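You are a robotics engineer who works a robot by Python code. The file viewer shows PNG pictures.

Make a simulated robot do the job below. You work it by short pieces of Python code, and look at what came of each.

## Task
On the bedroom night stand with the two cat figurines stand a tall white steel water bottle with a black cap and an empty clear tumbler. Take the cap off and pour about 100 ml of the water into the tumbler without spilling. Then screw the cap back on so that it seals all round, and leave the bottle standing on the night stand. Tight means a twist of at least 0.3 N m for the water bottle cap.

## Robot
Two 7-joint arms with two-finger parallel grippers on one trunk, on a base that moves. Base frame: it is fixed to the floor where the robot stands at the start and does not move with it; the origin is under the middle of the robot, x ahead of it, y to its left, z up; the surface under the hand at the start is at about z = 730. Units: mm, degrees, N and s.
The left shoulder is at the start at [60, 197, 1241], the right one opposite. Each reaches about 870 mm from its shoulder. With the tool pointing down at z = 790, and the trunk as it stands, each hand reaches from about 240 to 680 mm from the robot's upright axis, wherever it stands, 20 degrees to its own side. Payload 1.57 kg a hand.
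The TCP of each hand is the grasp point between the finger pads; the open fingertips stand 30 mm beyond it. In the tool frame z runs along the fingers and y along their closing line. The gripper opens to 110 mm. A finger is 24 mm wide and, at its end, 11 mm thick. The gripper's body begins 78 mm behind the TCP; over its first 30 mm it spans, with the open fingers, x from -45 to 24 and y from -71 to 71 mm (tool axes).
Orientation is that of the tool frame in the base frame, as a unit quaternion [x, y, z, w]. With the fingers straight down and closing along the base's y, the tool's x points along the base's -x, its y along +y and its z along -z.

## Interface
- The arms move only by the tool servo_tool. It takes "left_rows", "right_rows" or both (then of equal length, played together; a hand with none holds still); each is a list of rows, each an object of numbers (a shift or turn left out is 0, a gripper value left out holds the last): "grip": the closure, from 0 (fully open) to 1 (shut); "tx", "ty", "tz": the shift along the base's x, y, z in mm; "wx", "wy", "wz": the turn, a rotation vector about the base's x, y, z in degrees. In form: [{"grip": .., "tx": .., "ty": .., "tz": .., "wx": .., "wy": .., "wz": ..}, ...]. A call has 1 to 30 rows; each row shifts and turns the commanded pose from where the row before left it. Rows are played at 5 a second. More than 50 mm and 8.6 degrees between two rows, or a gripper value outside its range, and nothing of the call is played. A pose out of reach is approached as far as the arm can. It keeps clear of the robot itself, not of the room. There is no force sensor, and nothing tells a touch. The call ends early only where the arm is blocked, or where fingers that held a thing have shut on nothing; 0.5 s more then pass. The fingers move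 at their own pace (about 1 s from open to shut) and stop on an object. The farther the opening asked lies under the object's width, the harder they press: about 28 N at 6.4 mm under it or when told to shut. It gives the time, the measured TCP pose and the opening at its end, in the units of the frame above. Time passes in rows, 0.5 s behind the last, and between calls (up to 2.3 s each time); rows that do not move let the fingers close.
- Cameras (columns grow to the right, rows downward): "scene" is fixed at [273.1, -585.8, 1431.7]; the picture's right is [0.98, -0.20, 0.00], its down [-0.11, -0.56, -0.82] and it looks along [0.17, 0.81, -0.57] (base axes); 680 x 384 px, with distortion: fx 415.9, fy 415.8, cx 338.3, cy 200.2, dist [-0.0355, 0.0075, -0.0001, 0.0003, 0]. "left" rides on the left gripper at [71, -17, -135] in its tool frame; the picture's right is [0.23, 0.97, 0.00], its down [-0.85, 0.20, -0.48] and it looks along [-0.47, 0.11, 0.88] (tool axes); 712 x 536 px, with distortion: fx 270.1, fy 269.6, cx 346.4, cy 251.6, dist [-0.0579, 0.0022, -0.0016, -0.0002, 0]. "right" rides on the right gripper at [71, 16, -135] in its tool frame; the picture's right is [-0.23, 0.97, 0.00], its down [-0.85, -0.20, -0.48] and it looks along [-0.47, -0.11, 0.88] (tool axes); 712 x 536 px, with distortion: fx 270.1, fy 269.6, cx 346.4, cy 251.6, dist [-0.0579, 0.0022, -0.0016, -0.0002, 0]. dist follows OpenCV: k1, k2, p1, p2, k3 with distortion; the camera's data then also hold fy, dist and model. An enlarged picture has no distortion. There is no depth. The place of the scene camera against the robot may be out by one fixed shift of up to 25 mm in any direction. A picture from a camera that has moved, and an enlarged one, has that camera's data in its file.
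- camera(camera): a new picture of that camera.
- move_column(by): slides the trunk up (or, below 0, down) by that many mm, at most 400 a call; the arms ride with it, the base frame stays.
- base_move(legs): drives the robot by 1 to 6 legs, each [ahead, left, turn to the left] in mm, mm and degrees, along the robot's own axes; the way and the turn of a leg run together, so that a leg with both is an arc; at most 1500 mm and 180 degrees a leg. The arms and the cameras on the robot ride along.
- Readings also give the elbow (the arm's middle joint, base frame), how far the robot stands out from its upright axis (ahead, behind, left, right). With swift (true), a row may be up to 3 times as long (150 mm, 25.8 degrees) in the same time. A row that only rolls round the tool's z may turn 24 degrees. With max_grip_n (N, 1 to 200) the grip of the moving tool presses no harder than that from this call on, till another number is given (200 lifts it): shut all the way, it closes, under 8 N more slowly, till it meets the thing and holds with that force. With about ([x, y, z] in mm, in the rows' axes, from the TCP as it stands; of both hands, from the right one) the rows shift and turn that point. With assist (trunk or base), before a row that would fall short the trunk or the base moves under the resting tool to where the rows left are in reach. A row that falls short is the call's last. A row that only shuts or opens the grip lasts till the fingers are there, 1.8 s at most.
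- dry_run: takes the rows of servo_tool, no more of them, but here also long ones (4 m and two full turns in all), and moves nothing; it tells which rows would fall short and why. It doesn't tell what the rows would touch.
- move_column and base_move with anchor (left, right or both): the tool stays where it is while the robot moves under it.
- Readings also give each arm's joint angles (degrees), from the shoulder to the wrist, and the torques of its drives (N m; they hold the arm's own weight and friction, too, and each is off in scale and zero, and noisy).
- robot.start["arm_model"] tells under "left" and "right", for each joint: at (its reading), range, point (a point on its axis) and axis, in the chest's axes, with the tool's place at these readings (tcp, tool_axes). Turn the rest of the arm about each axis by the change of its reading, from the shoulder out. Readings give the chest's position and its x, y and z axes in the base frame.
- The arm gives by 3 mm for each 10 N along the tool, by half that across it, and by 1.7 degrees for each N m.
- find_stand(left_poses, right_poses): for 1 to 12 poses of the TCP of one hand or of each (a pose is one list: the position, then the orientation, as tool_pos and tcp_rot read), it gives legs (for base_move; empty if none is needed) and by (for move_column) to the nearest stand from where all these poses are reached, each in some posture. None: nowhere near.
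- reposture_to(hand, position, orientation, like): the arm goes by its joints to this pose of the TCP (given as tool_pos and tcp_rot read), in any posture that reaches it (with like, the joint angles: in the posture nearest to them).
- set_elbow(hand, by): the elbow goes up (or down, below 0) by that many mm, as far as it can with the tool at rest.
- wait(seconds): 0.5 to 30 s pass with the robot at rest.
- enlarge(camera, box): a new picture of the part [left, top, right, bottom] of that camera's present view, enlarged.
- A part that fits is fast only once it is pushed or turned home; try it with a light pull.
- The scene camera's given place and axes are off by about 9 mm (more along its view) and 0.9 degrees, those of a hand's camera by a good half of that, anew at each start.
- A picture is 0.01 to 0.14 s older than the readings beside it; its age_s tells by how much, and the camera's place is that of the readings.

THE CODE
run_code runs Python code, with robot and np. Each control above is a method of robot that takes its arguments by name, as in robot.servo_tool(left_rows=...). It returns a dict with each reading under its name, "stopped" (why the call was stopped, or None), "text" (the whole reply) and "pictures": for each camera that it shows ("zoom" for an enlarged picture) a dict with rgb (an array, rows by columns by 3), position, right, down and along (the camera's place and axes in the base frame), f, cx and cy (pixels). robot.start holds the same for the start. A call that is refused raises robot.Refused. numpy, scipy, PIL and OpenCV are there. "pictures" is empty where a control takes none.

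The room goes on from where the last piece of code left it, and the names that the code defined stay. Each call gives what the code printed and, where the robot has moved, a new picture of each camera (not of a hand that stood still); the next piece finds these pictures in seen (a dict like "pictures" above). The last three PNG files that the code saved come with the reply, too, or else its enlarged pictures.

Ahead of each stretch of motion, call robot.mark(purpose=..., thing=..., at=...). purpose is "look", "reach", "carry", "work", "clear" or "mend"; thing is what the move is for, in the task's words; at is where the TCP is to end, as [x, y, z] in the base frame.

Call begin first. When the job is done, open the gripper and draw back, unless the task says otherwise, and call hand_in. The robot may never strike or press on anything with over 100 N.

Request:
begin()

```text
The code runs in /workdir/runs/start0.
time: 0.0
left_tool_pos: [530.9, 204.3, 1219.2]
left_tcp_rot: [0.0, 1.0, 0.0, -0.001]
left_gripper_width: 110.2
left_joint angles: [0.5, 24.3, -0.5, 80.5, 0.2, 75.2, -1.0]
left_joint torques: [0.74, -14.97, -0.95, -5.0, 0.07, 0.0, 0.17]
left_elbow: [219.9, 198.3, 1509.5]
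right_tool_pos: [349.6, -151.8, 1162.3]
right_tcp_rot: [0.0, 1.0, -0.001, -0.001]
right_gripper_width: 109.9
right_joint angles: [-8.2, -3.7, 0.6, 128.3, 0.1, 55.4, 8.7]
right_joint torques: [0.18, -6.18, 0.17, -5.64, 0.05, 0.06, 0.09]
right_elbow: [76.1, -195.1, 1552.8]
trunk travel left (down, up): [-736.0, 254.0]
robot x, y, heading: [2.3, -4.6, 0.0]
stands out: [576.0, 321.0, 292.0, 307.0]
chest position: [1.8, -0.8, 1239.1]
chest axes: [[1.0, 0.0, -0.0018], [0.0, 1.0, -0.0002], [0.0018, 0.0002, 1.0]]
at 0 s; pictures: scene, right, left
```

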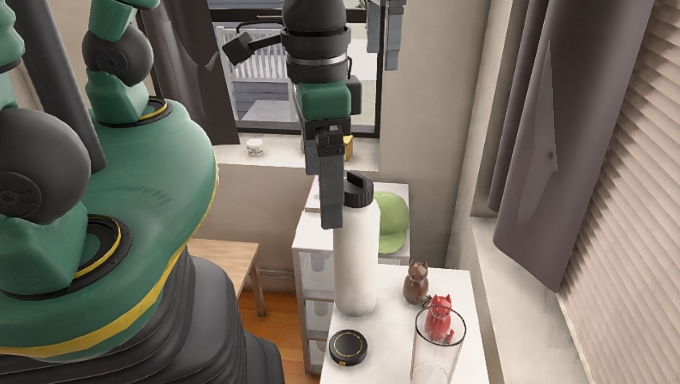

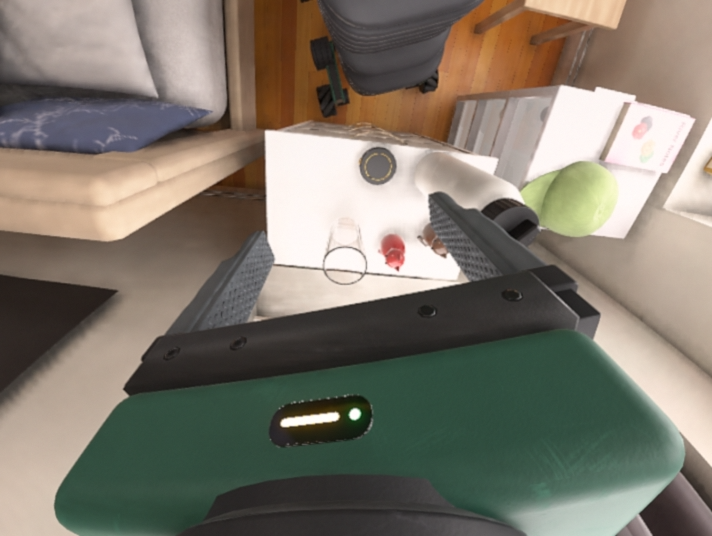

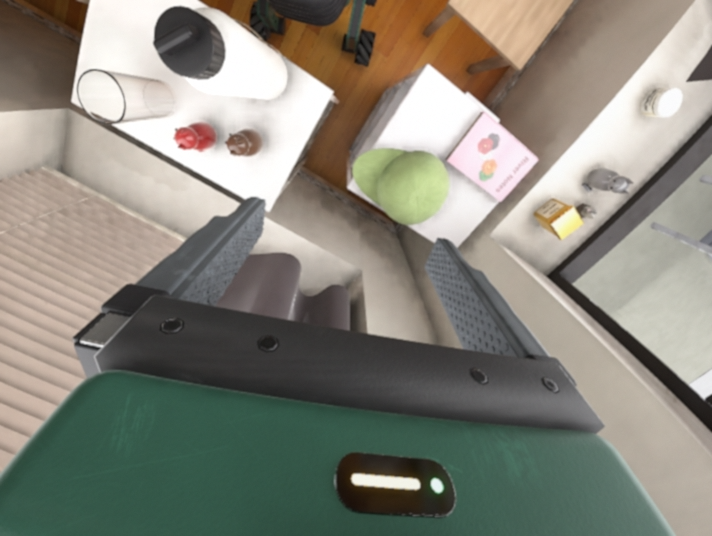

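```python
import json
print(robot.start.keys())
print(robot.start['arm_model'])
for k,v in robot.start['pictures'].items():
    print(k,{a:(b if a!='rgb' else b.shape) for a,b in v.items()})
z1=robot.enlarge(camera='scene',box=[290,150,480,384])
z2=robot.enlarge(camera='right',box=[300,110,560,300])
z3=robot.enlarge(camera='left',box=[50,0,340,220])
for z in (z1,z2,z3):
    print({a:(b if a!='rgb' else b.shape) for a,b in z['pictures']['zoom'].items()})
```

```text
dict_keys(['stopped', 'text', 'time', 'left_tool_pos', 'left_tcp_rot', 'left_gripper_width', 'left_joint angles', 'left_joint torques', 'left_elbow', 'right_tool_pos', 'right_tcp_rot', 'right_gripper_width', 'right_joint angles', 'right_joint torques', 'right_elbow', 'trunk travel left (down, up)', 'robot x, y, heading', 'stands out', 'chest position', 'chest axes', 'pictures', 'arm_model'])
{'left': {'at': [0.5, 24.31, -0.55, 80.48, 0.23, 75.16, -1.05], 'range': [[-129.0, 129.0], [-18.0, 155.0], [-147.0, 147.0], [2.0, 147.0], [-164.0, 164.0], [-115.0, 115.0], [-172.0, 172.0]], 'point': [[57.9, 197.0, -98.9], [57.7, 197.0, 1.1], [95.9, 197.3, 86.1], [217.5, 198.7, 269.9], [322.2, 200.5, 279.1], [525.7, 204.2, 225.7], [525.9, 204.2, 155.7]], 'axis': [[-0.0018, -0.0002, 1.0], [-0.0087, 1.0, 0.0001], [-0.4101, -0.0034, -0.9121], [-0.0174, 0.9998, 0.0041], [-0.9672, -0.0179, 0.2535], [-0.0184, 0.9998, 0.0002], [-0.0028, -0.0002, 1.0]], 'slides': [False, False, False, False, False, False, False], 'tcp': [526.3, 204.3, -17.3], 'tool_axes': [[-1.0, -0.0001, -0.0028], [-0.0001, 1.0, 0.0002], [0.0028, 0.0002, -1.0]]}, 'right': {'at': [-8.18, -3.72, 0.6, 128.25, 0.1, 55.42, 8.72], 'range': [[-129.0, 129.0], [-18.0, 155.0], [-147.0, 147.0], [2.0, 147.0], [-164.0, 164.0], [-115.0, 115.0], [-172.0, 172.0]], 'point': [[57.9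, -197.4, -99.0], [57.7, -197.4, 1.0], [51.6, -198.3, 94.0], [72.2, -194.9, 313.3], [172.7, -179.4, 286.6], [344.2, -153.0, 167.7], [344.4, -152.9, 97.7]], 'axis': [[0.0018, 0.0002, -1.0], [-0.1422, 0.9898, -0.0001], [-0.0661, -0.0094, 0.9978], [-0.1526, 0.9883, -0.0008], [0.8153, 0.1254, -0.5653], [-0.1516, 0.9884, 0.0006], [0.0026, 0.001, -1.0]], 'slides': [False, False, False, False, False, False, False], 'tcp': [344.9, -152.7, -75.3], 'tool_axes': [[-1.0, -0.0001, -0.0026], [-0.0001, 1.0, 0.001], [0.0026, 0.001, -1.0]]}}
scene {'position': array([ 273.1, -585.8, 1431.7]), 'right': array([ 0.9795, -0.2016,  0.    ]), 'down': array([-0.1145, -0.5564, -0.823 ]), 'along': array([ 0.1659,  0.8061, -0.568 ]), 'f': 415.9, 'cx': 338.3, 'cy': 200.2, 'fy': 415.8, 'dist': array([-0.0355,  0.0075, -0.0001,  0.0003,  0.    ]), 'model': 'radial', 'age_s': 0.08, 'rgb': (384, 680, 3)}
right {'position': array([ 277.4, -134.4, 1297.5]), 'right': array([0.227 , 0.9739, 0.0017]), 'down': array([ 0.8562, -0.2003,  0.4762]), 'along': array([ 0.4641, -0.1066, -0.8794]), 'f': 270.1, 'cx': 346.4, 'cy': 251.6, 'fy': 269.6, 'dist': array([-0.0579,  0.0022, -0.0016, -0.0002,  0.    ]), 'model': 'radial', 'age_s': 0.038, 'rgb': (536, 712, 3)}
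left {'position': array([ 458.7,  187.6, 1355.3]), 'right': array([-2.277e-01,  9.737e-01,  1.000e-04]), 'down': array([0.8555, 0.2   , 0.4776]), 'along': array([ 0.465 ,  0.1089, -0.8786]), 'f': 270.1, 'cx': 346.4, 'cy': 251.6, 'fy': 269.6, 'dist': array([-0.0579,  0.0022, -0.0016, -0.0002,  0.    ]), 'model': 'radial', 'age_s': 0.042, 'rgb': (536, 712, 3)}
{'position': array([ 273.1, -585.8, 1431.7]), 'right': array([ 0.9795, -0.2016,  0.    ]), 'down': array([-0.1145, -0.5564, -0.823 ]), 'along': array([ 0.1659,  0.8061, -0.568 ]), 'f': 677.5, 'cx': 263.0, 'cy': 82.1, 'age_s': 0.08, 'rgb': (385, 680, 3)}
{'position': array([ 277.4, -134.4, 1297.5]), 'right': array([0.227 , 0.9739, 0.0017]), 'down': array([ 0.8562, -0.2003,  0.4762]), 'along': array([ 0.4641, -0.1066, -0.8794]), 'f': 704.3, 'cx': 122.7, 'cy': 398.0, 'age_s': 0.038, 'rgb': (539, 712, 3)}
{'position': array([ 458.7,  187.6, 1355.3]), 'right': array([-2.277e-01,  9.737e-01,  1.000e-04]), 'down': array([0.8555, 0.2   , 0.4776]), 'along': array([ 0.465 ,  0.1089, -0.8786]), 'f': 559.3, 'cx': 719.5, 'cy': 604.4, 'age_s': 0.042, 'rgb': (539, 712, 3)}
at 0 s; pictures: 002_zoom.png, 003_zoom.png, 004_zoom.png
```

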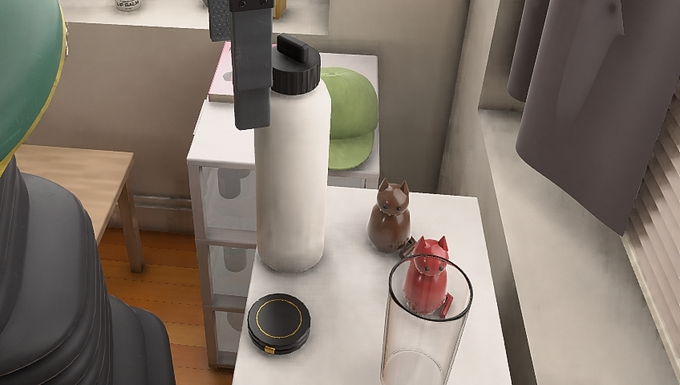

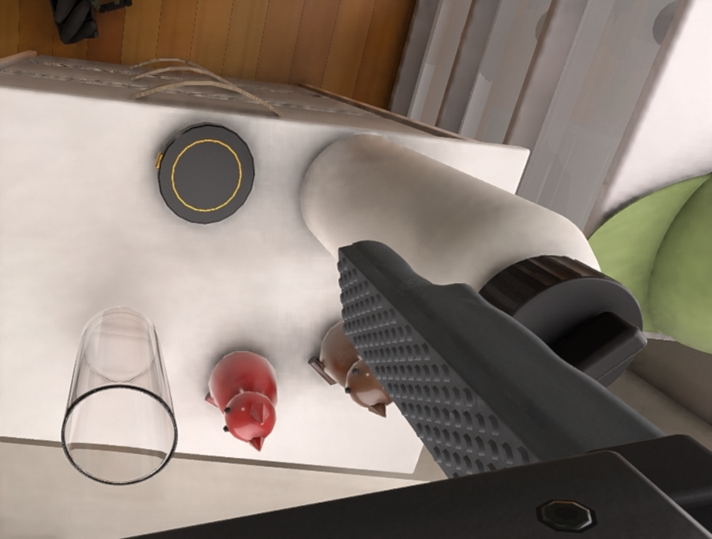

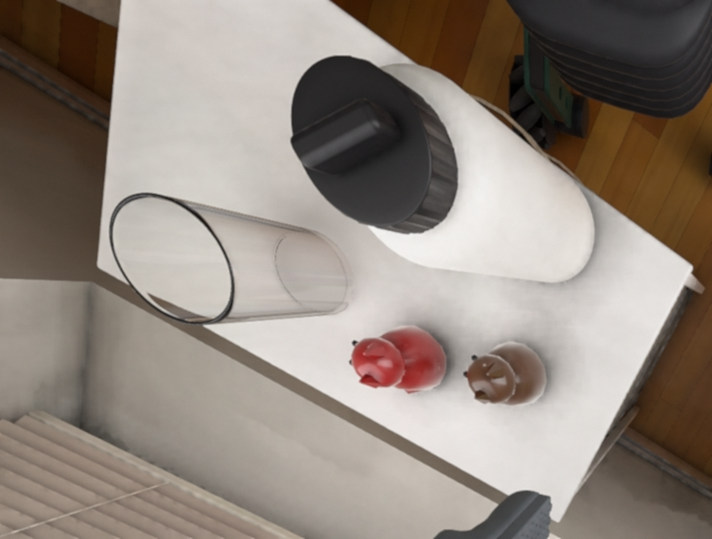

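```python
import cv2
from PIL import Image
from scipy.spatial.transform import Rotation as R
from scipy.optimize import least_squares
def ray(p,u,v):
    if 'dist' in p:
        K=np.array([[p['f'],0,p['cx']],[0,p.get('fy',p['f']),p['cy']],[0,0,1]])
        x,y=cv2.undistortPoints(np.array([[[u,v]]],float),K,np.array(p['dist']))[0,0]
    else:
        x=(u-p['cx'])/p['f'];y=(v-p['cy'])/p['f']
    d=p['right']*x+p['down']*y+p['along']
    return np.array(p['position'],float),d/np.linalg.norm(d)
def proj(p,X):
    X=np.atleast_2d(np.array(X,float))-p['position']
    c=np.stack([X@p['right'],X@p['down'],X@p['along']],1)
    if 'dist' in p:
        K=np.array([[p['f'],0,p['cx']],[0,p.get('fy',p['f']),p['cy']],[0,0,1]])
        return cv2.projectPoints(c,np.zeros(3),np.zeros(3),K,np.array(p['dist']))[0][:,0]
    return np.stack([c[:,0]/c[:,2]*p['f']+p['cx'],c[:,1]/c[:,2]*p['f']+p['cy']],1)
def tri(*obs):
    A=np.zeros((3,3));b=np.zeros(3);rs=[]
    for p,u,v in obs:
        o,d=ray(p,u,v);M=np.eye(3)-np.outer(d,d);A+=M;b+=M@o;rs.append((o,M))
    X=np.linalg.solve(A,b)
    return X.round(1),[round(float(np.linalg.norm(M@(X-o))),1) for o,M in rs]
def onz(p,u,v,z):
    o,d=ray(p,u,v);return (o+d*(z-o[2])/d[2]).round(1)
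S1,R1,L1=[z['pictures']['zoom'] for z in (z1,z2,z3)]
print('compact',tri((S1,279,319),(R1,206,175)))
print('tumbler rim',tri((S1,431,288),(R1,120,434),(L1,172,258)))
print('tumbler rim LR',tri((R1,120,434),(L1,172,258)))
print('table corner',tri((R1,529,150),(L1,692,269)))
print('table corner2',tri((S1,476,197),(R1,414,473),(L1,560,520)))
print('red head',tri((S1,431,258),(R1,250,414),(L1,378,362)))
def zoom(cam,box):
    return robot.enlarge(camera=cam,box=box)['pictures']['zoom']
S2=zoom('scene',[300,155,414,219])
R2=zoom('right',[440,170,560,260])
L2=zoom('left',[130,0,250,90])
```

```text
compact (array([394.8, -95.6, 740.7]), [1.4, 1.4])
tumbler rim (array([ 521.1, -194.7,  888.5]), [1.2, 2.7, 2.0])
tumbler rim LR (array([ 519.6, -192.6,  892.1]), [1.8, 1.8])
table corner (array([438.9, 155.4, 721.2]), [0.3, 0.3])
table corner2 (array([722.9,  55.8, 729.9]), [1.2, 1.7, 1.0])
red head (array([574.5, -98.8, 809.3]), [0.4, 2.1, 1.8])
at 0 s; pictures: 005_zoom.png, 006_zoom.png, 007_zoom.png
```

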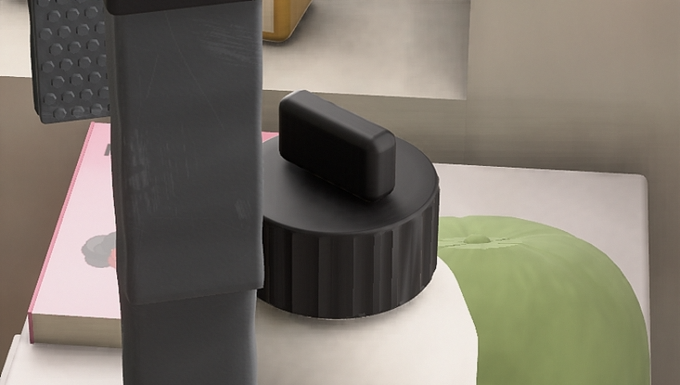

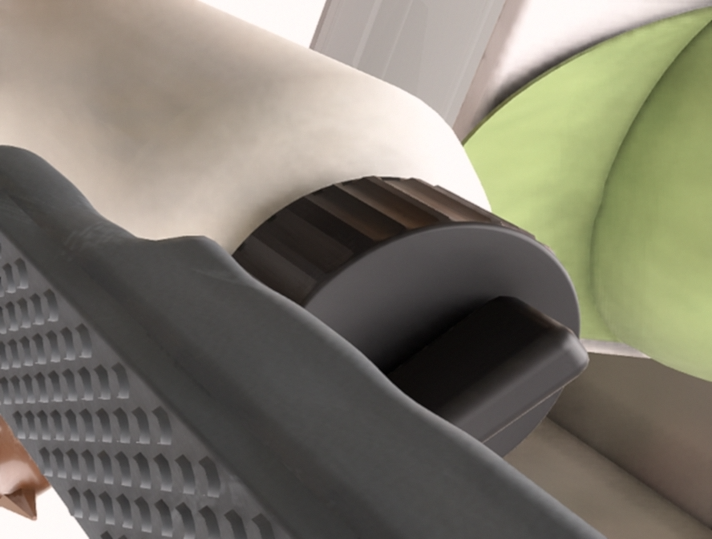

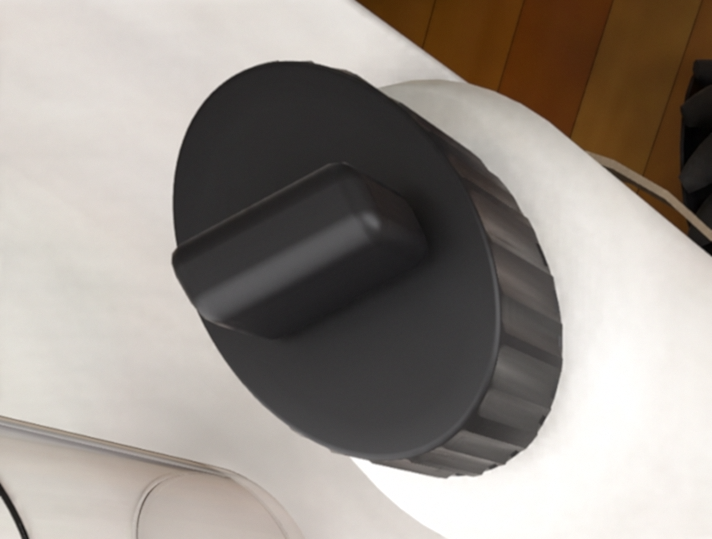

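```python
def fitcircle(obs,x0,zfix=None):
    def res(x):
        out=[]
        for p,pts in obs:
            for u,v in pts:
                o,d=ray(p,u,v);z=x[2] if zfix is None else zfix
                P=o+d*(z-o[2])/d[2]
                out.append(np.hypot(P[0]-x[0],P[1]-x[1])-x[3])
        return out
    r=least_squares(res,x0);return r.x.round(1),np.round(np.std(r.fun),2)
capL=(L2,[(283,62),(175,200),(200,110),(400,458),(498,300),(470,190),(400,105),(250,390),(330,445),(470,410)])
capR=(R2,[(470,224),(400,240),(330,275),(550,255),(578,310),(545,410)])
capS=(S2,[(438,180),(400,220),(330,234),(270,220),(410,147)])
print('cap LR',fitcircle([capL,capR],[430,0,1030,30]))
print('cap all',fitcircle([capL,capR,capS],[430,0,1030,30]))
print('cap LS',fitcircle([capL,capS],[430,0,1030,30]))
rimL=(L1,[(150,194),(111,228),(125,280),(200,323),(233,285),(205,222),(160,311)])
rimR=(R1,[(120,386),(63,432),(120,484),(177,436),(80,398),(160,470)])
rimS=(S1,[(389,281),(430,256),(473,295),(432,320),(400,304),(460,270)])
print('rim LR',fitcircle([rimL,rimR],[520,-190,890,40]))
print('rim all',fitcircle([rimL,rimR,rimS],[520,-190,890,40]))
for nm,p,pts in [('L',L1,[(692,269),(560,520),(98,265)]),('R',robot.start['pictures']['right'],[(265,130),(497,157),(269,262),(457,280)]),('S',S1,[(476,197),(253,262),(233,384),(507,384)])]:
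    print(nm,[onz(p,u,v,728) for u,v in pts])
print('brown',tri((S1,392,200),(R1,367,385),(L1,491,380)))
S3=zoom('scene',[370,270,520,384])
R3=zoom('right',[290,200,410,290])
L3=zoom('left',[65,50,185,140])
```

```text
cap LR (array([ 435.5,   16. , 1033.1,   30.1]), np.float64(0.45))
cap all (array([ 434.1,   16.8, 1034.2,   29.2]), np.float64(1.69))
cap LS (array([ 433.9,   17.2, 1034.4,   29.4]), np.float64(1.91))
rim LR (array([ 522.2, -194.4,  891.1,   39.4]), np.float64(1.47))
rim all (array([ 522.2, -195.1,  889.9,   39.5]), np.float64(1.42))
L [array([438.9, 155.9, 728. ]), array([723.2,  56.3, 728. ]), array([ 565.5, -399.9,  728. ])]
R [array([ 278.8, -296.8,  728. ]), array([432.8, 149.1, 728. ]), array([ 563. , -395.4,  728. ]), array([724.3,  55. , 728. ])]
S [array([725.,  59., 728.]), array([381.4,   5.9, 728. ]), array([ 326.9, -158.9,  728. ]), array([ 625.2, -220.3,  728. ])]
brown (array([566.2,  -1.9, 810.2]), [3.4, 3.5, 2.4])
at 0 s; pictures: 008_zoom.png, 009_zoom.png, 010_zoom.png
```

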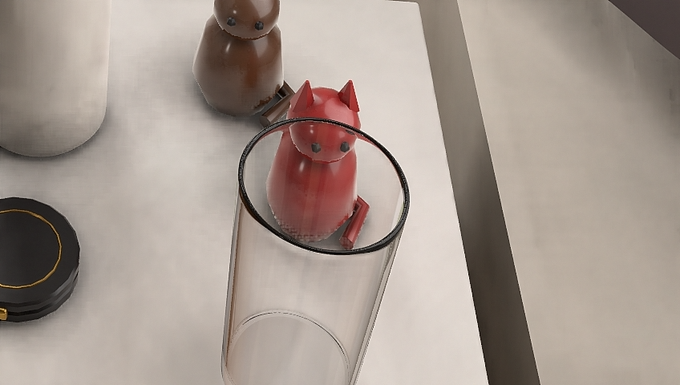

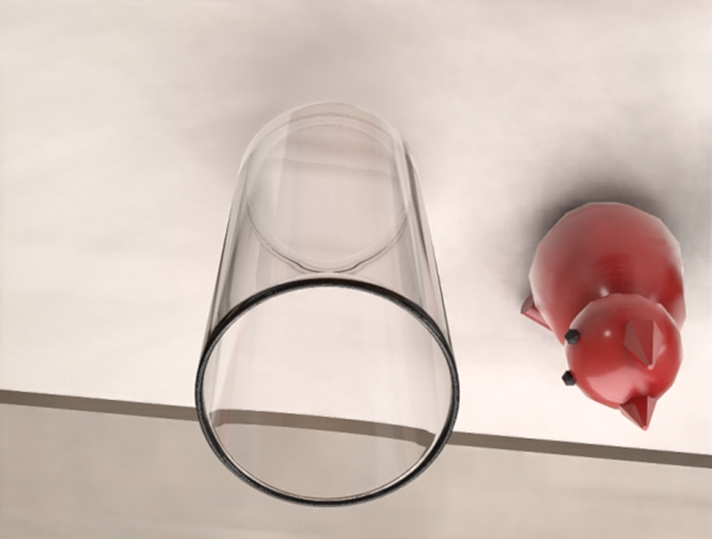

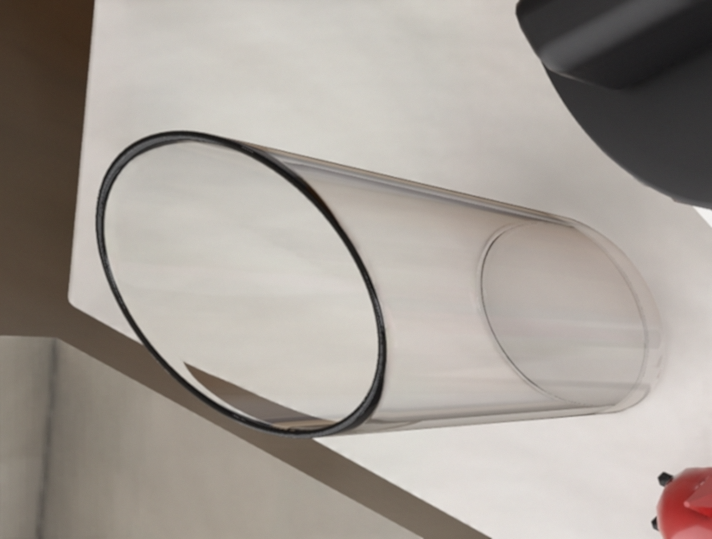

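```python
def sil(p,pts,c):
    out=[]
    for u,v in pts:
        o,d=ray(p,u,v);t=((np.array(c)-o[:2])@d[:2])/(d[:2]@d[:2]);P=o+t*d
        n=np.array([d[1],-d[0]]);n/=np.linalg.norm(n)
        out.append((round(float((P[:2]-c)@n),1),round(float(P[2]),1)))
    return out
B=np.array([435.5,16.])
print('S left',sil(S1,[(255,135),(256,190),(257,250)],B))
print('S right',sil(S1,[(321,80),(331,100),(329,150),(326,200),(323,250)],B))
print('S2',sil(S2,[(438,185),(437,255),(455,280),(475,325),(477,380)],B))
print('L',sil(L1,[(450,83),(500,120),(570,180),(400,257),(470,272),(550,282)],B))
print('R',sil(R1,[(400,146),(480,178),(560,217),(320,242),(338,260)],B))
T=np.array([522.2,-194.4])
print('tumbler R',sil(R3,[(200,360),(222,250),(240,170),(455,360),(433,240),(414,165)],T))
print('tumbler L',sil(L3,[(230,140),(400,178),(560,216),(330,435),(470,423),(610,412)],T))
print('tumbler S',sil(S3,[(237,180),(229,280),(221,370),(409,205),(380,300),(357,380)],T))
print('inner bottom',fitcircle([(L3,[(482,275),(495,238),(490,325),(520,375),(560,404),(645,345),(620,275)]),(R3,[(330,124),(270,148),(390,148),(248,205),(270,245),(400,230)]),(S3,[(280,311),(240,327),(228,355),(320,323),(345,355)])],[522,-194,740,30]))
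P0=robot.start['pictures']
S4=zoom('scene',[440,120,680,330]);L4=zoom('left',[200,190,400,340])
def overlay(p,circles,name,pts=()):
    im=np.ascontiguousarray(p['rgb']).copy()
    a=np.linspace(0,2*np.pi,72,endpoint=False)
    for (x,y,z,r) in circles:
        for u,v in proj(p,np.stack([x+r*np.cos(a),y+r*np.sin(a),z+0*a],1)):
            if abs(u)<5000 and abs(v)<5000: cv2.circle(im,(int(round(u)),int(round(v))),1,(0,120,255),-1)
    for X in pts:
        u,v=proj(p,X)[0];cv2.drawMarker(im,(int(round(u)),int(round(v))),(255,0,0),cv2.MARKER_CROSS,9,1)
    if name: Image.fromarray(im).save(name)
    return im
```

```text
S left [(-47.2, 927.1), (-46.5, 838.6), (-45.8, 728.3)]
S right [(26.7, 1007.0), (39.2, 981.1), (41.0, 907.8), (41.8, 825.8), (42.7, 733.9)]
S2 [(24.6, 1035.0), (25.5, 1010.0), (31.4, 1001.4), (38.3, 985.4), (40.2, 964.5)]
L [(43.3, 979.3), (44.8, 908.5), (43.2, 719.3), (-42.1, 1012.0), (-45.3, 921.7), (-46.0, 722.1)]
R [(-42.0, 771.7), (-44.3, 896.6), (-43.2, 978.5), (44.1, 769.3), (43.0, 816.3)]
tumbler R [(38.0, 876.4), (35.8, 799.5), (33.1, 728.1), (-40.9, 876.6), (-38.8, 791.8), (-35.2, 722.9)]
tumbler L [(38.1, 882.9), (36.3, 816.1), (33.3, 731.3), (-40.8, 882.7), (-39.0, 816.5), (-37.0, 730.0)]
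tumbler S [(-40.9, 877.5), (-36.8, 797.7), (-33.1, 716.5), (39.4, 894.6), (38.1, 819.5), (37.5, 748.6)]
inner bottom (array([ 524.7, -194.1,  739.7,   31.4]), np.float64(1.13))
at 0 s; pictures: 011_zoom.png, 012_zoom.png
```

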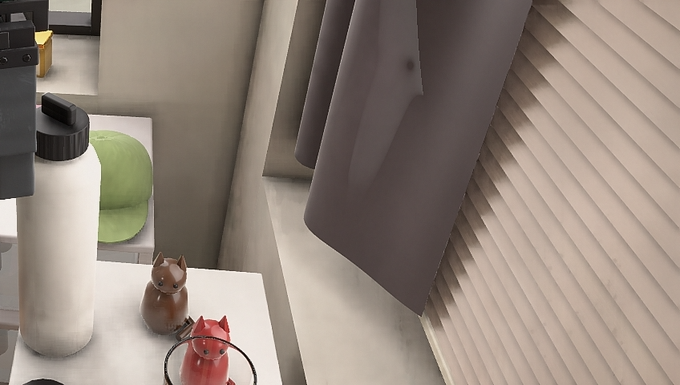

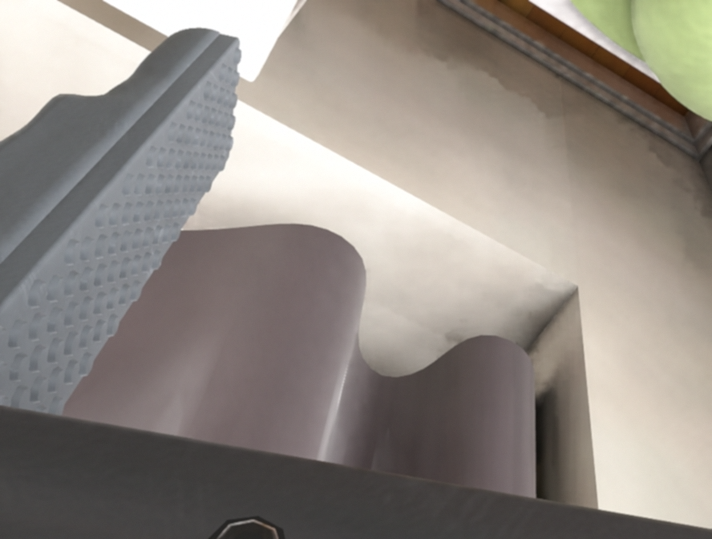

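```python
print('curtain',tri((S4,306,224),(L4,310,225)),'sill',tri((S4,262,177),(L4,578,286)))
AM=robot.start['arm_model']
def fk(h,q):
    m=AM[h];Rm=np.eye(3);t=np.zeros(3);pts=[]
    for i in range(7):
        p=np.array(m['point'][i]);a=np.array(m['axis'][i]);a=a/np.linalg.norm(a)
        pts.append(Rm@p+t)
        Ri=R.from_rotvec(a*np.radians(q[i]-m['at'][i])).as_matrix()
        t=Rm@(p-Ri@p)+t;Rm=Rm@Ri
    return Rm@np.array(m['tcp'])+t,Rm@np.array(m['tool_axes']).T,np.array(pts)
def side(a,pitch=0,up=True):
    a=np.radians(a);p=np.radians(pitch)
    z=np.array([np.cos(a)*np.cos(p),np.sin(a)*np.cos(p),-np.sin(p)])
    y=np.array([np.sin(a),-np.cos(a),0])*(1 if up else -1)
    return R.from_matrix(np.stack([np.cross(y,z),y,z],1))
def row(p0,r0,p1,r1,grip=None):
    d=np.array(p1,float)-p0;w=(r1*r0.inv()).as_rotvec(degrees=True)
    o=dict(tx=float(d[0]),ty=float(d[1]),tz=float(d[2]),wx=float(w[0]),wy=float(w[1]),wz=float(w[2]))
    if grip is not None:o['grip']=float(grip)
    return o
st=robot.start
pL=np.array(st['left_tool_pos']);rL=R.from_quat(st['left_tcp_rot'])
pR=np.array(st['right_tool_pos']);rR=R.from_quat(st['right_tcp_rot'])
G=np.array([435.5,16,850])
for up in (False,True):
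  for a in (-30,-50,-70):
    r=side(a,0,up);z=r.as_matrix()[:,2]
    pre=G-z*100
    o=robot.dry_run(left_rows=[row(pL,rL,pre,r),row(pre,r,G,r)])
    print(up,a,o['text'])
print(o.keys())
```

```text
curtain (array([815.4, 111.8, 754.2]), [0.6, 0.6]) sill (array([877.1, 334.7, 662.6]), [0.8, 0.8])
False -30 left hand would fall short: row 1, 2 (row 1: joint 4 at its end (1 is at the shoulder); short by 246.0 mm and 53.0 degrees; another posture of the arm reaches the last pose; with assist the robot looks for a place from which the rows are in reach)
False -50 every row is in reach
False -70 every row is in reach
True -30 every row is in reach
True -50 every row is in reach
True -70 every row is in reach
dict_keys(['stopped', 'text', 'every row is in reach', 'pictures'])
at 0 s; pictures: scene
```

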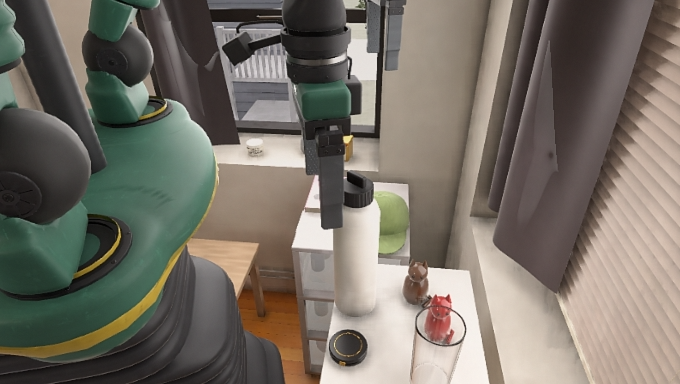

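```python
chest=np.array(st['chest position']);CA=np.array(st['chest axes']).T
def ik(h,p,r,q0,dz=0,w=0.02):
    lo,hi=np.array(AM[h]['range']).T
    pc=CA.T@(np.array(p)-chest-[0,0,dz]);Rc=CA.T@r.as_matrix()
    def res(q):
        t,Rm,_=fk(h,q)
        return np.concatenate([t-pc,R.from_matrix(Rm@Rc.T).as_rotvec()*300,w*(q-q0)])
    s=least_squares(res,np.clip(q0,lo+.1,hi-.1),bounds=(lo,hi))
    pts=fk(h,s.x)[2]@CA.T+chest+[0,0,dz]
    return s.x,np.linalg.norm(s.fun[:6]),pts
from scipy.spatial.transform import Slerp
def follow(h,q,poses,dz=0,n=12):
    for (p0,r0),(p1,r1) in zip(poses[:-1],poses[1:]):
        sl=Slerp([0,1],R.concatenate([r0,r1]));em=0
        for t in np.linspace(0,1,n+1)[1:]:
            q,e,pts=ik(h,p0+(np.array(p1)-p0)*t,sl(t),q,dz);em=max(em,e)
        print('   ',q.round(0),round(em,1),'elbow',pts[3].round(0),'wrist',pts[5].round(0))
    return q
def pourpose(a,th,lip,up,pitch=0,hl=178,rl=25):
    ar=np.radians(a);ax=np.array([np.cos(ar),np.sin(ar),0]);pd=np.array([np.sin(ar),-np.cos(ar),0])
    Q=R.from_rotvec(ax*np.radians(th))
    return np.array(lip)-Q.apply(pd*rl+[0,0,hl]),Q*side(a,pitch,up)
qL=np.array(st['left_joint angles'])
for up in (False,True):
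  for a,ap,pitch in ((-50,-25,0),(-60,-30,0),(-55,-30,12)):
    r=side(a,pitch,up);z=r.as_matrix()[:,2];print(up,a,ap,pitch)
    follow('left',qL,[(pL,rL),(G-100*z,r),(G,r),pourpose(ap,45,[522,-180,960],up,pitch),pourpose(ap,90,[522,-190,915],up,pitch)])
```

```text
False -50 -25 0
    [ -13.  103.  -21.  102.  141.  115. -172.] 84.4 elbow [ 350.  143. 1136.] wrist [282. 272. 861.]
    [ -26.  102.  -17.  100.  157.  115. -172.] 79.8 elbow [ 331.   78. 1141.] wrist [296. 196. 855.]
    [ -39.   90.  -37.   89.  164.   77. -172.] 165.4 elbow [ 315.   18. 1213.] wrist [466. 136. 968.]
    [-111.  155.  -83.   99.  164.    7.  -99.] 179.2 elbow [ 46.  65. 957.] wrist [348. -10. 952.]
False -60 -30 0
    [  -4.  105.  -24.   90.  125.  115. -172.] 66.8 elbow [ 351.  189. 1127.] wrist [321. 317. 845.]
    [ -22.  103.  -21.   94.  144.  115. -172.] 63.7 elbow [ 338.   98. 1137.] wrist [329. 223. 852.]
    [ -37.   93.  -38.   83.  164.   78. -172.] 149.5 elbow [ 318.   26. 1195.] wrist [480. 136. 953.]
    [ -76.   99.  -77.  105.  164.   56. -172.] 172.6 elbow [ 166.  -92. 1182.] wrist [ 443.   35. 1121.]
False -55 -30 12
    [ 105.  120.   38.  118.  -26.   18. -123.] 0.0 elbow [  13.  448. 1061.] wrist [243. 291. 921.]
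    [  89.  132.   45.  110.  -27.    8. -121.] 0.0 elbow [  90.  411. 1015.] wrist [299. 211. 901.]
    [  46.  155.   80.   87.  -60.  -30. -137.] 0.0 elbow [172. 262. 956.] wrist [370.  32. 888.]
    [  43.  139.   73.   96.  -56.  -46. -172.] 0.0 elbow [226. 304. 998.] wrist [380.  39. 940.]
True -50 -25 0
    [ 51. 105.  12. 106.  84.  73. -29.] 0.0 elbow [ 249.  417. 1127.] wrist [215. 279. 850.]
    [ 42. 109.  24. 101.  93.  65. -31.] 0.0 elbow [ 280.  375. 1109.] wrist [279. 202. 850.]
    [ 22. 119.  47.  83. 127.  67. -90.] 0.0 elbow [ 311.  270. 1069.] wrist [362.  53. 852.]
    [  22.   99.   42.  100.  140.   74. -133.] 0.0 elbow [ 350.  286. 1167.] wrist [377.  74. 940.]
True -60 -30 0
    [ 47. 101.  11.  99.  76.  73. -17.] 0.0 elbow [ 269.  408. 1146.] wrist [264. 313. 850.]
    [ 38. 105.  23.  96.  84.  65. -18.] 0.0 elbow [ 297.  365. 1128.] wrist [314. 226. 850.]
    [ 21. 117.  46.  80. 123.  63. -84.] 0.0 elbow [ 317.  269. 1079.] wrist [383.  66. 852.]
    [  21.   97.   41.   96.  136.   68. -127.] 0.0 elbow [ 352.  284. 1175.] wrist [401.  86. 940.]
True -55 -30 12
    [ 46.  90.  12. 118.  92.  64. -29.] 0.0 elbow [ 281.  414. 1205.] wrist [243. 291. 921.]
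    [ 37.  97.  23. 109. 103.  57. -30.] 0.0 elbow [ 312.  366. 1170.] wrist [299. 211. 900.]
    [ 11. 106.  40.  87. 151.  72. -87.] 0.0 elbow [ 350.  228. 1129.] wrist [370.  32. 888.]
    [   5.   91.   32.   96.  160.   85. -122.] 0.0 elbow [ 370.  203. 1205.] wrist [380.  39. 940.]
at 0 s; pictures: none, as the robot has not moved
```

```python
def prof(n,ramp=0.25):
    t=(np.arange(n)+.5)/n;v=np.minimum(1,np.minimum(t,1-t)/ramp);v=np.sin(v*np.pi/2)
    return np.concatenate([[0],np.cumsum(v)/v.sum()])
def bez(P,s):
    P=[np.array(p,float) for p in P]
    while len(P)>1:P=[a+(b-a)*s for a,b in zip(P[:-1],P[1:])]
    return P[0]
def path(P,r0,r1,S):
    w=(r1*r0.inv()).as_rotvec()
    return [(bez(P,s),R.from_rotvec(w*s)*r0) for s in S]
def rows(ps):
    return [row(*a,*b) for a,b in zip(ps[:-1],ps[1:])]
def mx(rs):
    return round(max(np.linalg.norm([r.get(k,0) for k in('tx','ty','tz')]) for r in rs),1),round(max(np.linalg.norm([r.get(k,0) for k in('wx','wy','wz')]) for r in rs),1)
def Rz(a):return R.from_rotvec([0,0,a],degrees=True)
DOWN=R.from_quat([0,1,0,0])
A0=-50;rG=side(A0);zG=rG.as_matrix()[:,2]
pre=G-95*zG
N=26
PL=path([pL,[430,190,1000],pre-55*zG+[0,0,5],pre],rL,rG,prof(N))
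PR=path([pR,[400,-70,1165],[435.5,16,1150],[435.5,16,1105]],rR,Rz(-120)*DOWN,np.concatenate([np.zeros(5),prof(N-5)]))
print(mx(rows(PL)),mx(rows(PR)))
hand=np.array([[x,y,z] for x in(-12,12) for y in(-66,-55,55,66) for z in(30,0,-40)]+[[x,y,z] for x in(-45,24) for y in(-71,0,71) for z in(-78,-108)]+[[100,y,-135] for y in(-40,0,40)]+[[0,0,-180],[0,0,-243]])
for (p,r),(p2,r2) in list(zip(PL,PR))[::2]:
    H=p+r.apply(hand);H2=p2+r2.apply(hand)
    db=np.hypot(np.maximum(np.hypot(*(H[:,:2]-B).T)-44,0),np.maximum(H[:,2]-1055,0)).min()
    print(p.round(0),'bottle',db.round(0),'minz',H[:,2].min().round(0),'hands',np.linalg.norm(H[:,None]-H2[None],axis=2).min().round(0))
print(robot.dry_run(left_rows=rows(PL),right_rows=rows(PR))['text'])
seq=[PL[0],PL[9],PL[17],PL[-1],(G,rG),(G+[0,0,40],rG),pourpose(-30,45,[522,-170,980],True),pourpose(-30,70,[522,-185,920],True),pourpose(-30,95,[522,-185,915],True)]
print(robot.dry_run(left_rows=rows(seq))['text'])
qR=np.array(st['right_joint angles'])
follow('right',qR,[PR[0],PR[-1],(np.array([435.5,16,1040]),PR[-1][1])])
```

```text
(np.float64(30.0), np.float64(6.8)) (np.float64(15.8), np.float64(7.0))
[ 531.  204. 1219.] bottle 170.0 minz 1189.0 hands 243.0
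[ 524.  203. 1205.] bottle 158.0 minz 1172.0 hands 242.0
[ 506.  200. 1165.] bottle 126.0 minz 1126.0 hands 242.0
[ 481.  193. 1113.] bottle 88.0 minz 1066.0 hands 240.0
[ 455.  185. 1062.] bottle 60.0 minz 1007.0 hands 216.0
[ 431.  174. 1015.] bottle 51.0 minz 956.0 hands 197.0
[411. 163. 973.] bottle 45.0 minz 914.0 hands 188.0
[393. 151. 937.] bottle 43.0 minz 880.0 hands 196.0
[380. 138. 907.] bottle 42.0 minz 855.0 hands 211.0
[371. 125. 882.] bottle 42.0 minz 838.0 hands 227.0
[367. 112. 865.] bottle 42.0 minz 817.0 hands 234.0
[368. 100. 854.] bottle 41.0 minz 806.0 hands 220.0
[372.  92. 851.] bottle 41.0 minz 804.0 hands 210.0
[374.  89. 850.] bottle 41.0 minz 805.0 hands 206.0
every row is in reach
every row is in reach
    [-34.  25.  -5. 102.   3.  53. 148.] 0.0 elbow [ 198. -109. 1506.] wrist [ 435.   16. 1348.]
    [-33.  32.  -4. 105.   3.  43. 147.] 0.0 elbow [ 224.  -93. 1484.] wrist [ 435.   16. 1283.]
at 0 s; pictures: scene
```

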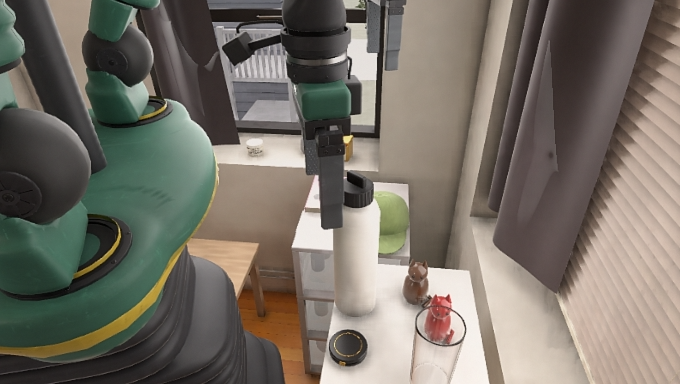

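```python
def show(o):
    print('t',o['time'],'stopped',o['stopped'])
    for h in('left','right'):
        if h+'_tool_pos' in o:
            print(h,o[h+'_tool_pos'],o[h+'_tcp_rot'],'w',o[h+'_gripper_width'],'\n  q',o[h+'_joint angles'],'\n  tau',o[h+'_joint torques'],'elbow',o[h+'_elbow'])
    print('chest',o.get('chest position'))
robot.mark(purpose='reach',thing='water bottle and its cap',at=[float(x) for x in G])
o=robot.servo_tool(left_rows=rows(PL),right_rows=rows(PR));show(o)
cL=PL[-1];cR=PR[-1]
```

```text
t 6.5 stopped None
left [373.2, 89.4, 851.5] [0.642, -0.299, 0.64, 0.299] w 110.2 
  q [57.6, 106.3, 15.4, 107.6, 79.0, 65.8, -29.4] 
  tau [0.71, -11.37, 2.38, 4.5, -0.58, 1.12, 0.2] elbow [223.5, 436.9, 1118.8]
right [434.3, 14.7, 1105.6] [0.865, 0.501, 0.001, 0.004] w 109.9 
  q [-28.9, 24.1, 1.0, 103.1, -1.0, 52.6, 150.4] 
  tau [0.24, -12.84, 0.29, -5.36, 0.05, 0.09, 0.05] elbow [198.5, -119.1, 1509.0]
chest [3.6, 2.3, 1239.1]
at 6 s; pictures: scene, right, left
```

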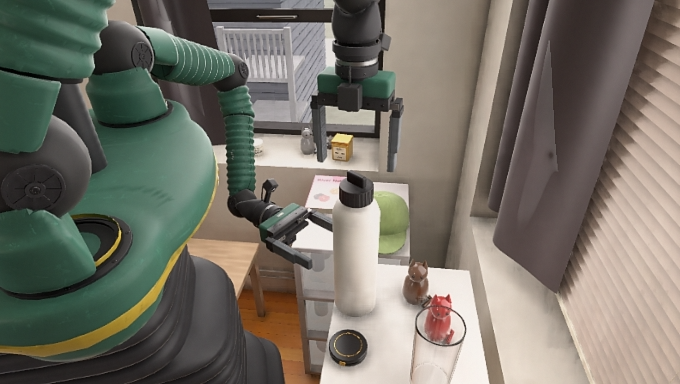

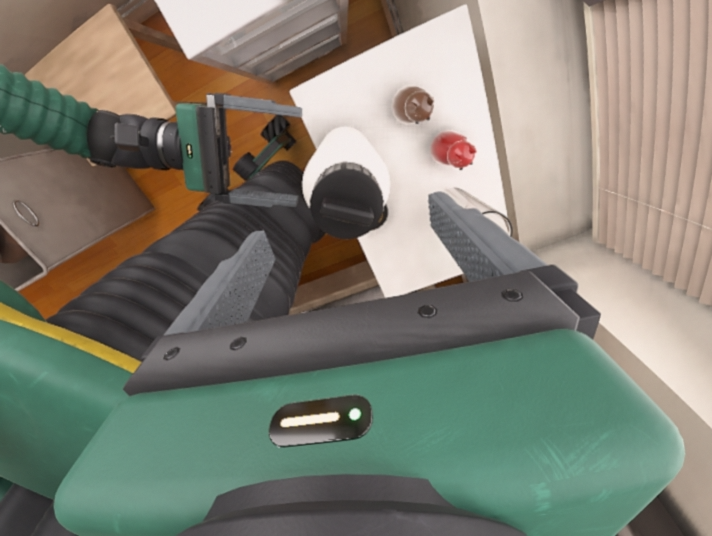

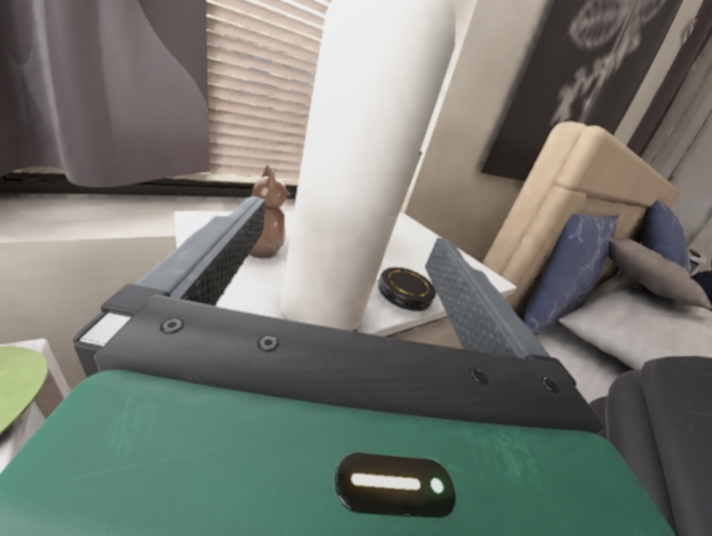

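```python
def meas(o,h):return np.array(o[h+'_tool_pos']),R.from_quat(o[h+'_tcp_rot'])
def tips(o,h):
    p,r=meas(o,h);w=o[h+'_gripper_width']/2
    return [p+r.apply([x,y,30]) for x in(-12,12) for y in(-w,w)]
R5=zoom('right',[240,110,460,275]);L5=zoom('left',[200,80,500,305]);S5=zoom('scene',[240,100,460,290])
overlay(R5,[(*B,1033,30)],'a.png',tips(o,'right')+tips(o,'left'))
overlay(L5,[(*B,850,44),(*B,900,44),(*B,800,44)],'b.png',tips(o,'left'))
overlay(S5,[(*B,1033,30),(*B,850,44)],'c.png',tips(o,'right')+tips(o,'left'));
```

```text
at 6 s; pictures: a.png, b.png, c.png
```

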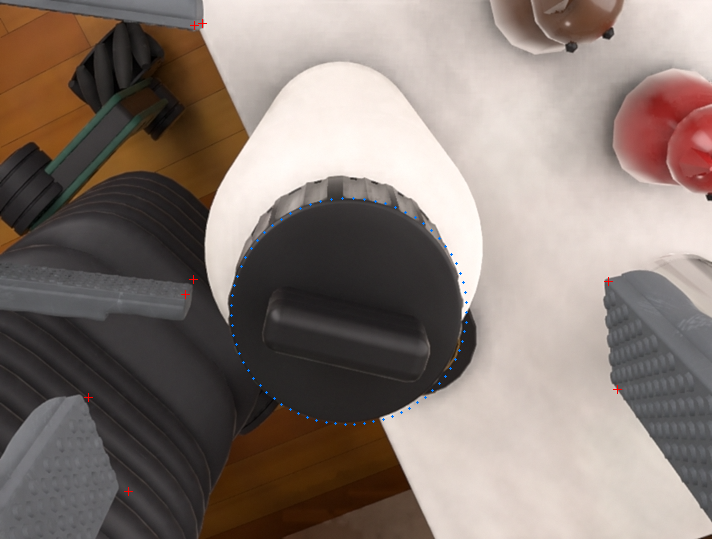

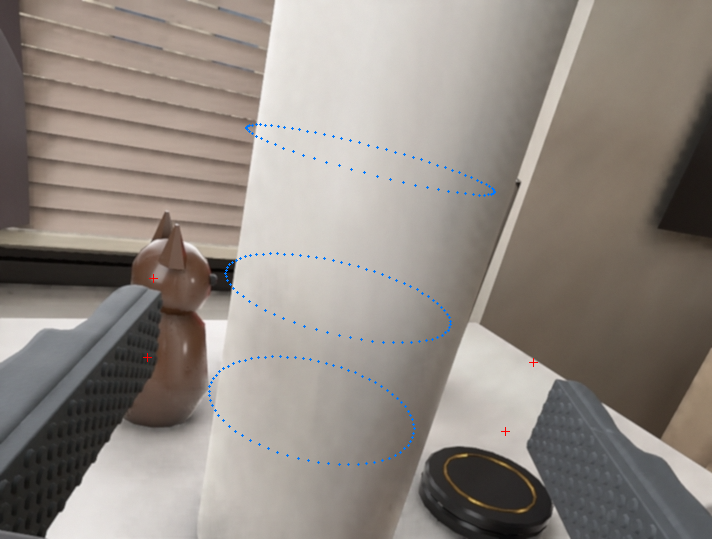

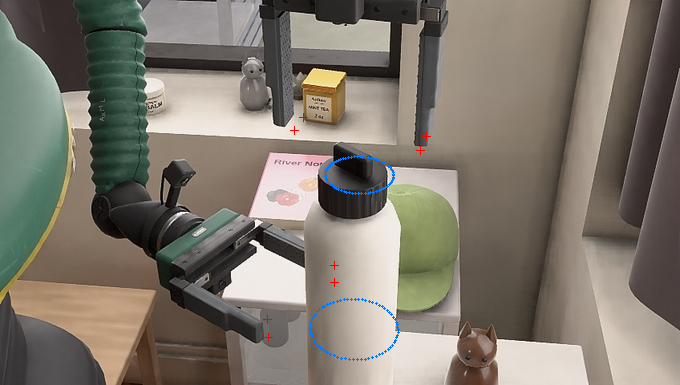

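```python
def corr(p,e):
    q=dict(p);M=np.stack([p['right'],p['down'],p['along']],1)
    q['position']=p['position']+M@e[:3];M2=M@R.from_rotvec(np.radians(e[3:])).as_matrix()
    q['right'],q['down'],q['along']=M2.T;return q
o1=o;P1=dict(seen)
tl=tips(o1,'left');tr=tips(o1,'right')  # (-12,-w),(-12,w),(12,-w),(12,w)
print(proj(S5,tl).round(0),proj(S5,tr).round(0),proj(R5,tl).round(0))
known=[('L',L5,tl[2],(160,292),1),('L',L5,tl[3],(557,380),1),('L',L5,tl[1],(528,447),1),
 ('R',R5,tr[2],(83,395),1),('R',R5,tr[0],(119,490),1),('R',R5,tr[3],(607,279),1),('R',R5,tr[1],(617,387),1),
 ('R',R5,tl[2],(203,25),2),('R',R5,tl[3],(187,297),2),('R',R5,tl[1],(193,284),2),
 ('S',S5,tl[3],(263,320),2),('S',S5,tl[1],(264,337),2),('S',S5,tr[0],(286,126),2),('S',S5,tr[1],(416,146),2)]
circ={'cap':[('L',*capL),('R',*capR),('S',*capS),('R',R5,[(345,198),(231,320),(462,305),(345,423),(270,231),(420,226),(265,391),(430,389)])],
      'rim':[('L',L3,[(175,132),(97,222),(115,300),(300,438),(384,345),(330,215),(190,395),(255,152),(362,418)]),('R',R3,[(330,278),(195,395),(328,507),(460,400),(235,315),(420,315),(230,472),(425,474)]),('S',S3,[(238,175),(315,117),(410,200),(335,254),(265,225),(385,148)])]}
free={'c1':[('R',R1,529,150),('L',L1,692,269),('R',P1['right'],290,90)],
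      'c2':[('S',S1,476,197),('R',R1,414,473),('L',L1,560,520),('R',P1['right'],466,4),('L',P1['left'],174,211)],
      'cp':[('S',S1,279,319),('R',R1,206,175),('L',L5,490,484)]}
sils=[('L',L5,[(266,60),(244,210),(216,400)],-1),('L',L5,[(558,60),(512,190),(440,400)],1),('S',S1,[(255,135),(256,190),(257,250)],-1),('S',S1,[(329,150),(326,200),(323,250)],1),('R',R1,[(480,178)],-1),('R',R1,[(320,242),(338,260)],1),('L',L1,[(500,120)],1),('L',L1,[(470,272)],-1)]
def unpack(x):return dict(S=x[:6],L=x[6:12],R=x[12:18]),dict(cap=x[18:22],rim=x[22:26]),dict(c1=x[26:29],c2=x[29:32],cp=x[32:35]),x[35]
def res(x):
    E,C,F,rb=unpack(x);out=[]
    out+=list(E['S']/[6,6,9,.6,.6,.6])+list(E['L']/[3,3,5,.35,.35,.35])+list(E['R']/[3,3,5,.35,.35,.35])
    for c,p,X,(u,v),s in known:
        oo,d=ray(corr(p,E[c]),u,v);out+=list(np.cross(X-oo,d)/s)
    for k,ob in circ.items():
        for c,p,pts in ob:
            q=corr(p,E[c])
            for u,v in pts:
                oo,d=ray(q,u,v);P=oo+d*(C[k][2]-oo[2])/d[2];out.append((np.hypot(*(P[:2]-C[k][:2]))-C[k][3])/1.5)
    for k,ob in free.items():
        for c,p,u,v in ob:
            oo,d=ray(corr(p,E[c]),u,v);out+=list(np.cross(F[k]-oo,d)/2.5)
    for c,p,pts,sg in sils:
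        q=corr(p,E[c])
        for u,v in pts:
            oo,d=ray(q,u,v);n=np.array([d[1],-d[0]]);n/=np.linalg.norm(n);out.append(((oo[:2]-C['cap'][:2])@n-sg*rb)/1.5)
    out.append((F['c1'][2]-F['c2'][2])/1)
    return out
x0=np.concatenate([np.zeros(18),[435,16,1033,30,522,-194,891,40,439,155,728,723,56,728,395,-95,741,44]])
s=least_squares(res,x0);E,C,F,rb=unpack(s.x)
for d in(E,C,F):print({k:v.round(1) for k,v in d.items()})
print(rb,np.std(s.fun))
```

```text
[[334. 282.]
 [268. 337.]
 [334. 265.]
 [267. 319.]] [[294. 130.]
 [420. 150.]
 [303. 117.]
 [426. 136.]] [[202.  23.]
 [193. 279.]
 [194.  25.]
 [185. 294.]]
{'S': array([ 6.1,  1. , 12. , -0.1, -0.1,  0.7]), 'L': array([-3.9, -4.4,  7.6,  0.2, -0.1,  0.1]), 'R': array([ 1. ,  1.1,  0.6,  0.3, -0.2, -0. ])}
{'cap': array([ 435.1,   16.2, 1032.5,   29.3]), 'rim': array([ 521.1, -193.4,  889.2,   39.7])}
{'c1': array([436.1, 151.3, 730.1]), 'c2': array([717.7,  52.2, 730.3]), 'cp': array([393.8, -96.7, 745.6])}
43.58295545494217 0.4328538364333421
at 6 s; pictures: none, as the robot has not moved
```

```python
B=np.array([435.1,16.2]);G=np.array([*B,850.])
n=9
PL=path([cL[0],G],cL[1],rG,prof(n,.4));PR=path([cR[0],[*B,1040]],cR[1],cR[1],prof(n,.4))
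lr=rows(PL);rr=rows(PR)
for r_ in rr:r_['grip']=0.25
lr.append({'grip':1.0});rr.append({})
robot.mark(purpose='reach',thing='water bottle and its cap',at=[float(x) for x in G])
o=robot.servo_tool(left_rows=lr,right_rows=rr);show(o)
cL=PL[-1];cR=PR[-1]
R6=corr(zoom('right',[240,150,460,315]),E['R']);S6=corr(zoom('scene',[280,130,440,250]),E['S'])
overlay(R6,[(*B,1032.5,29.5)],'a.png',tips(o,'right'))
overlay(S6,[(*B,1032.5,29.5)],'b.png',tips(o,'right'));
```

```text
t 9.4 stopped None
left [434.0, 17.0, 852.1] [0.642, -0.299, 0.639, 0.3] w 85.9 
  q [49.6, 111.9, 27.9, 102.7, 87.5, 57.3, -31.6] 
  tau [0.57, -11.26, 4.27, 5.45, -0.77, 1.38, 0.23] elbow [251.2, 396.3, 1095.7]
right [433.6, 15.7, 1041.5] [0.865, 0.501, 0.0, 0.003] w 82.9 
  q [-29.5, 30.8, 0.4, 106.3, -0.9, 42.8, 150.5] 
  tau [0.15, -13.84, 0.24, -4.82, 0.02, 0.0, 0.11] elbow [225.1, -102.5, 1487.2]
chest [2.6, 1.8, 1239.2]
at 9 s; pictures: scene, right, left, a.png, b.png
```

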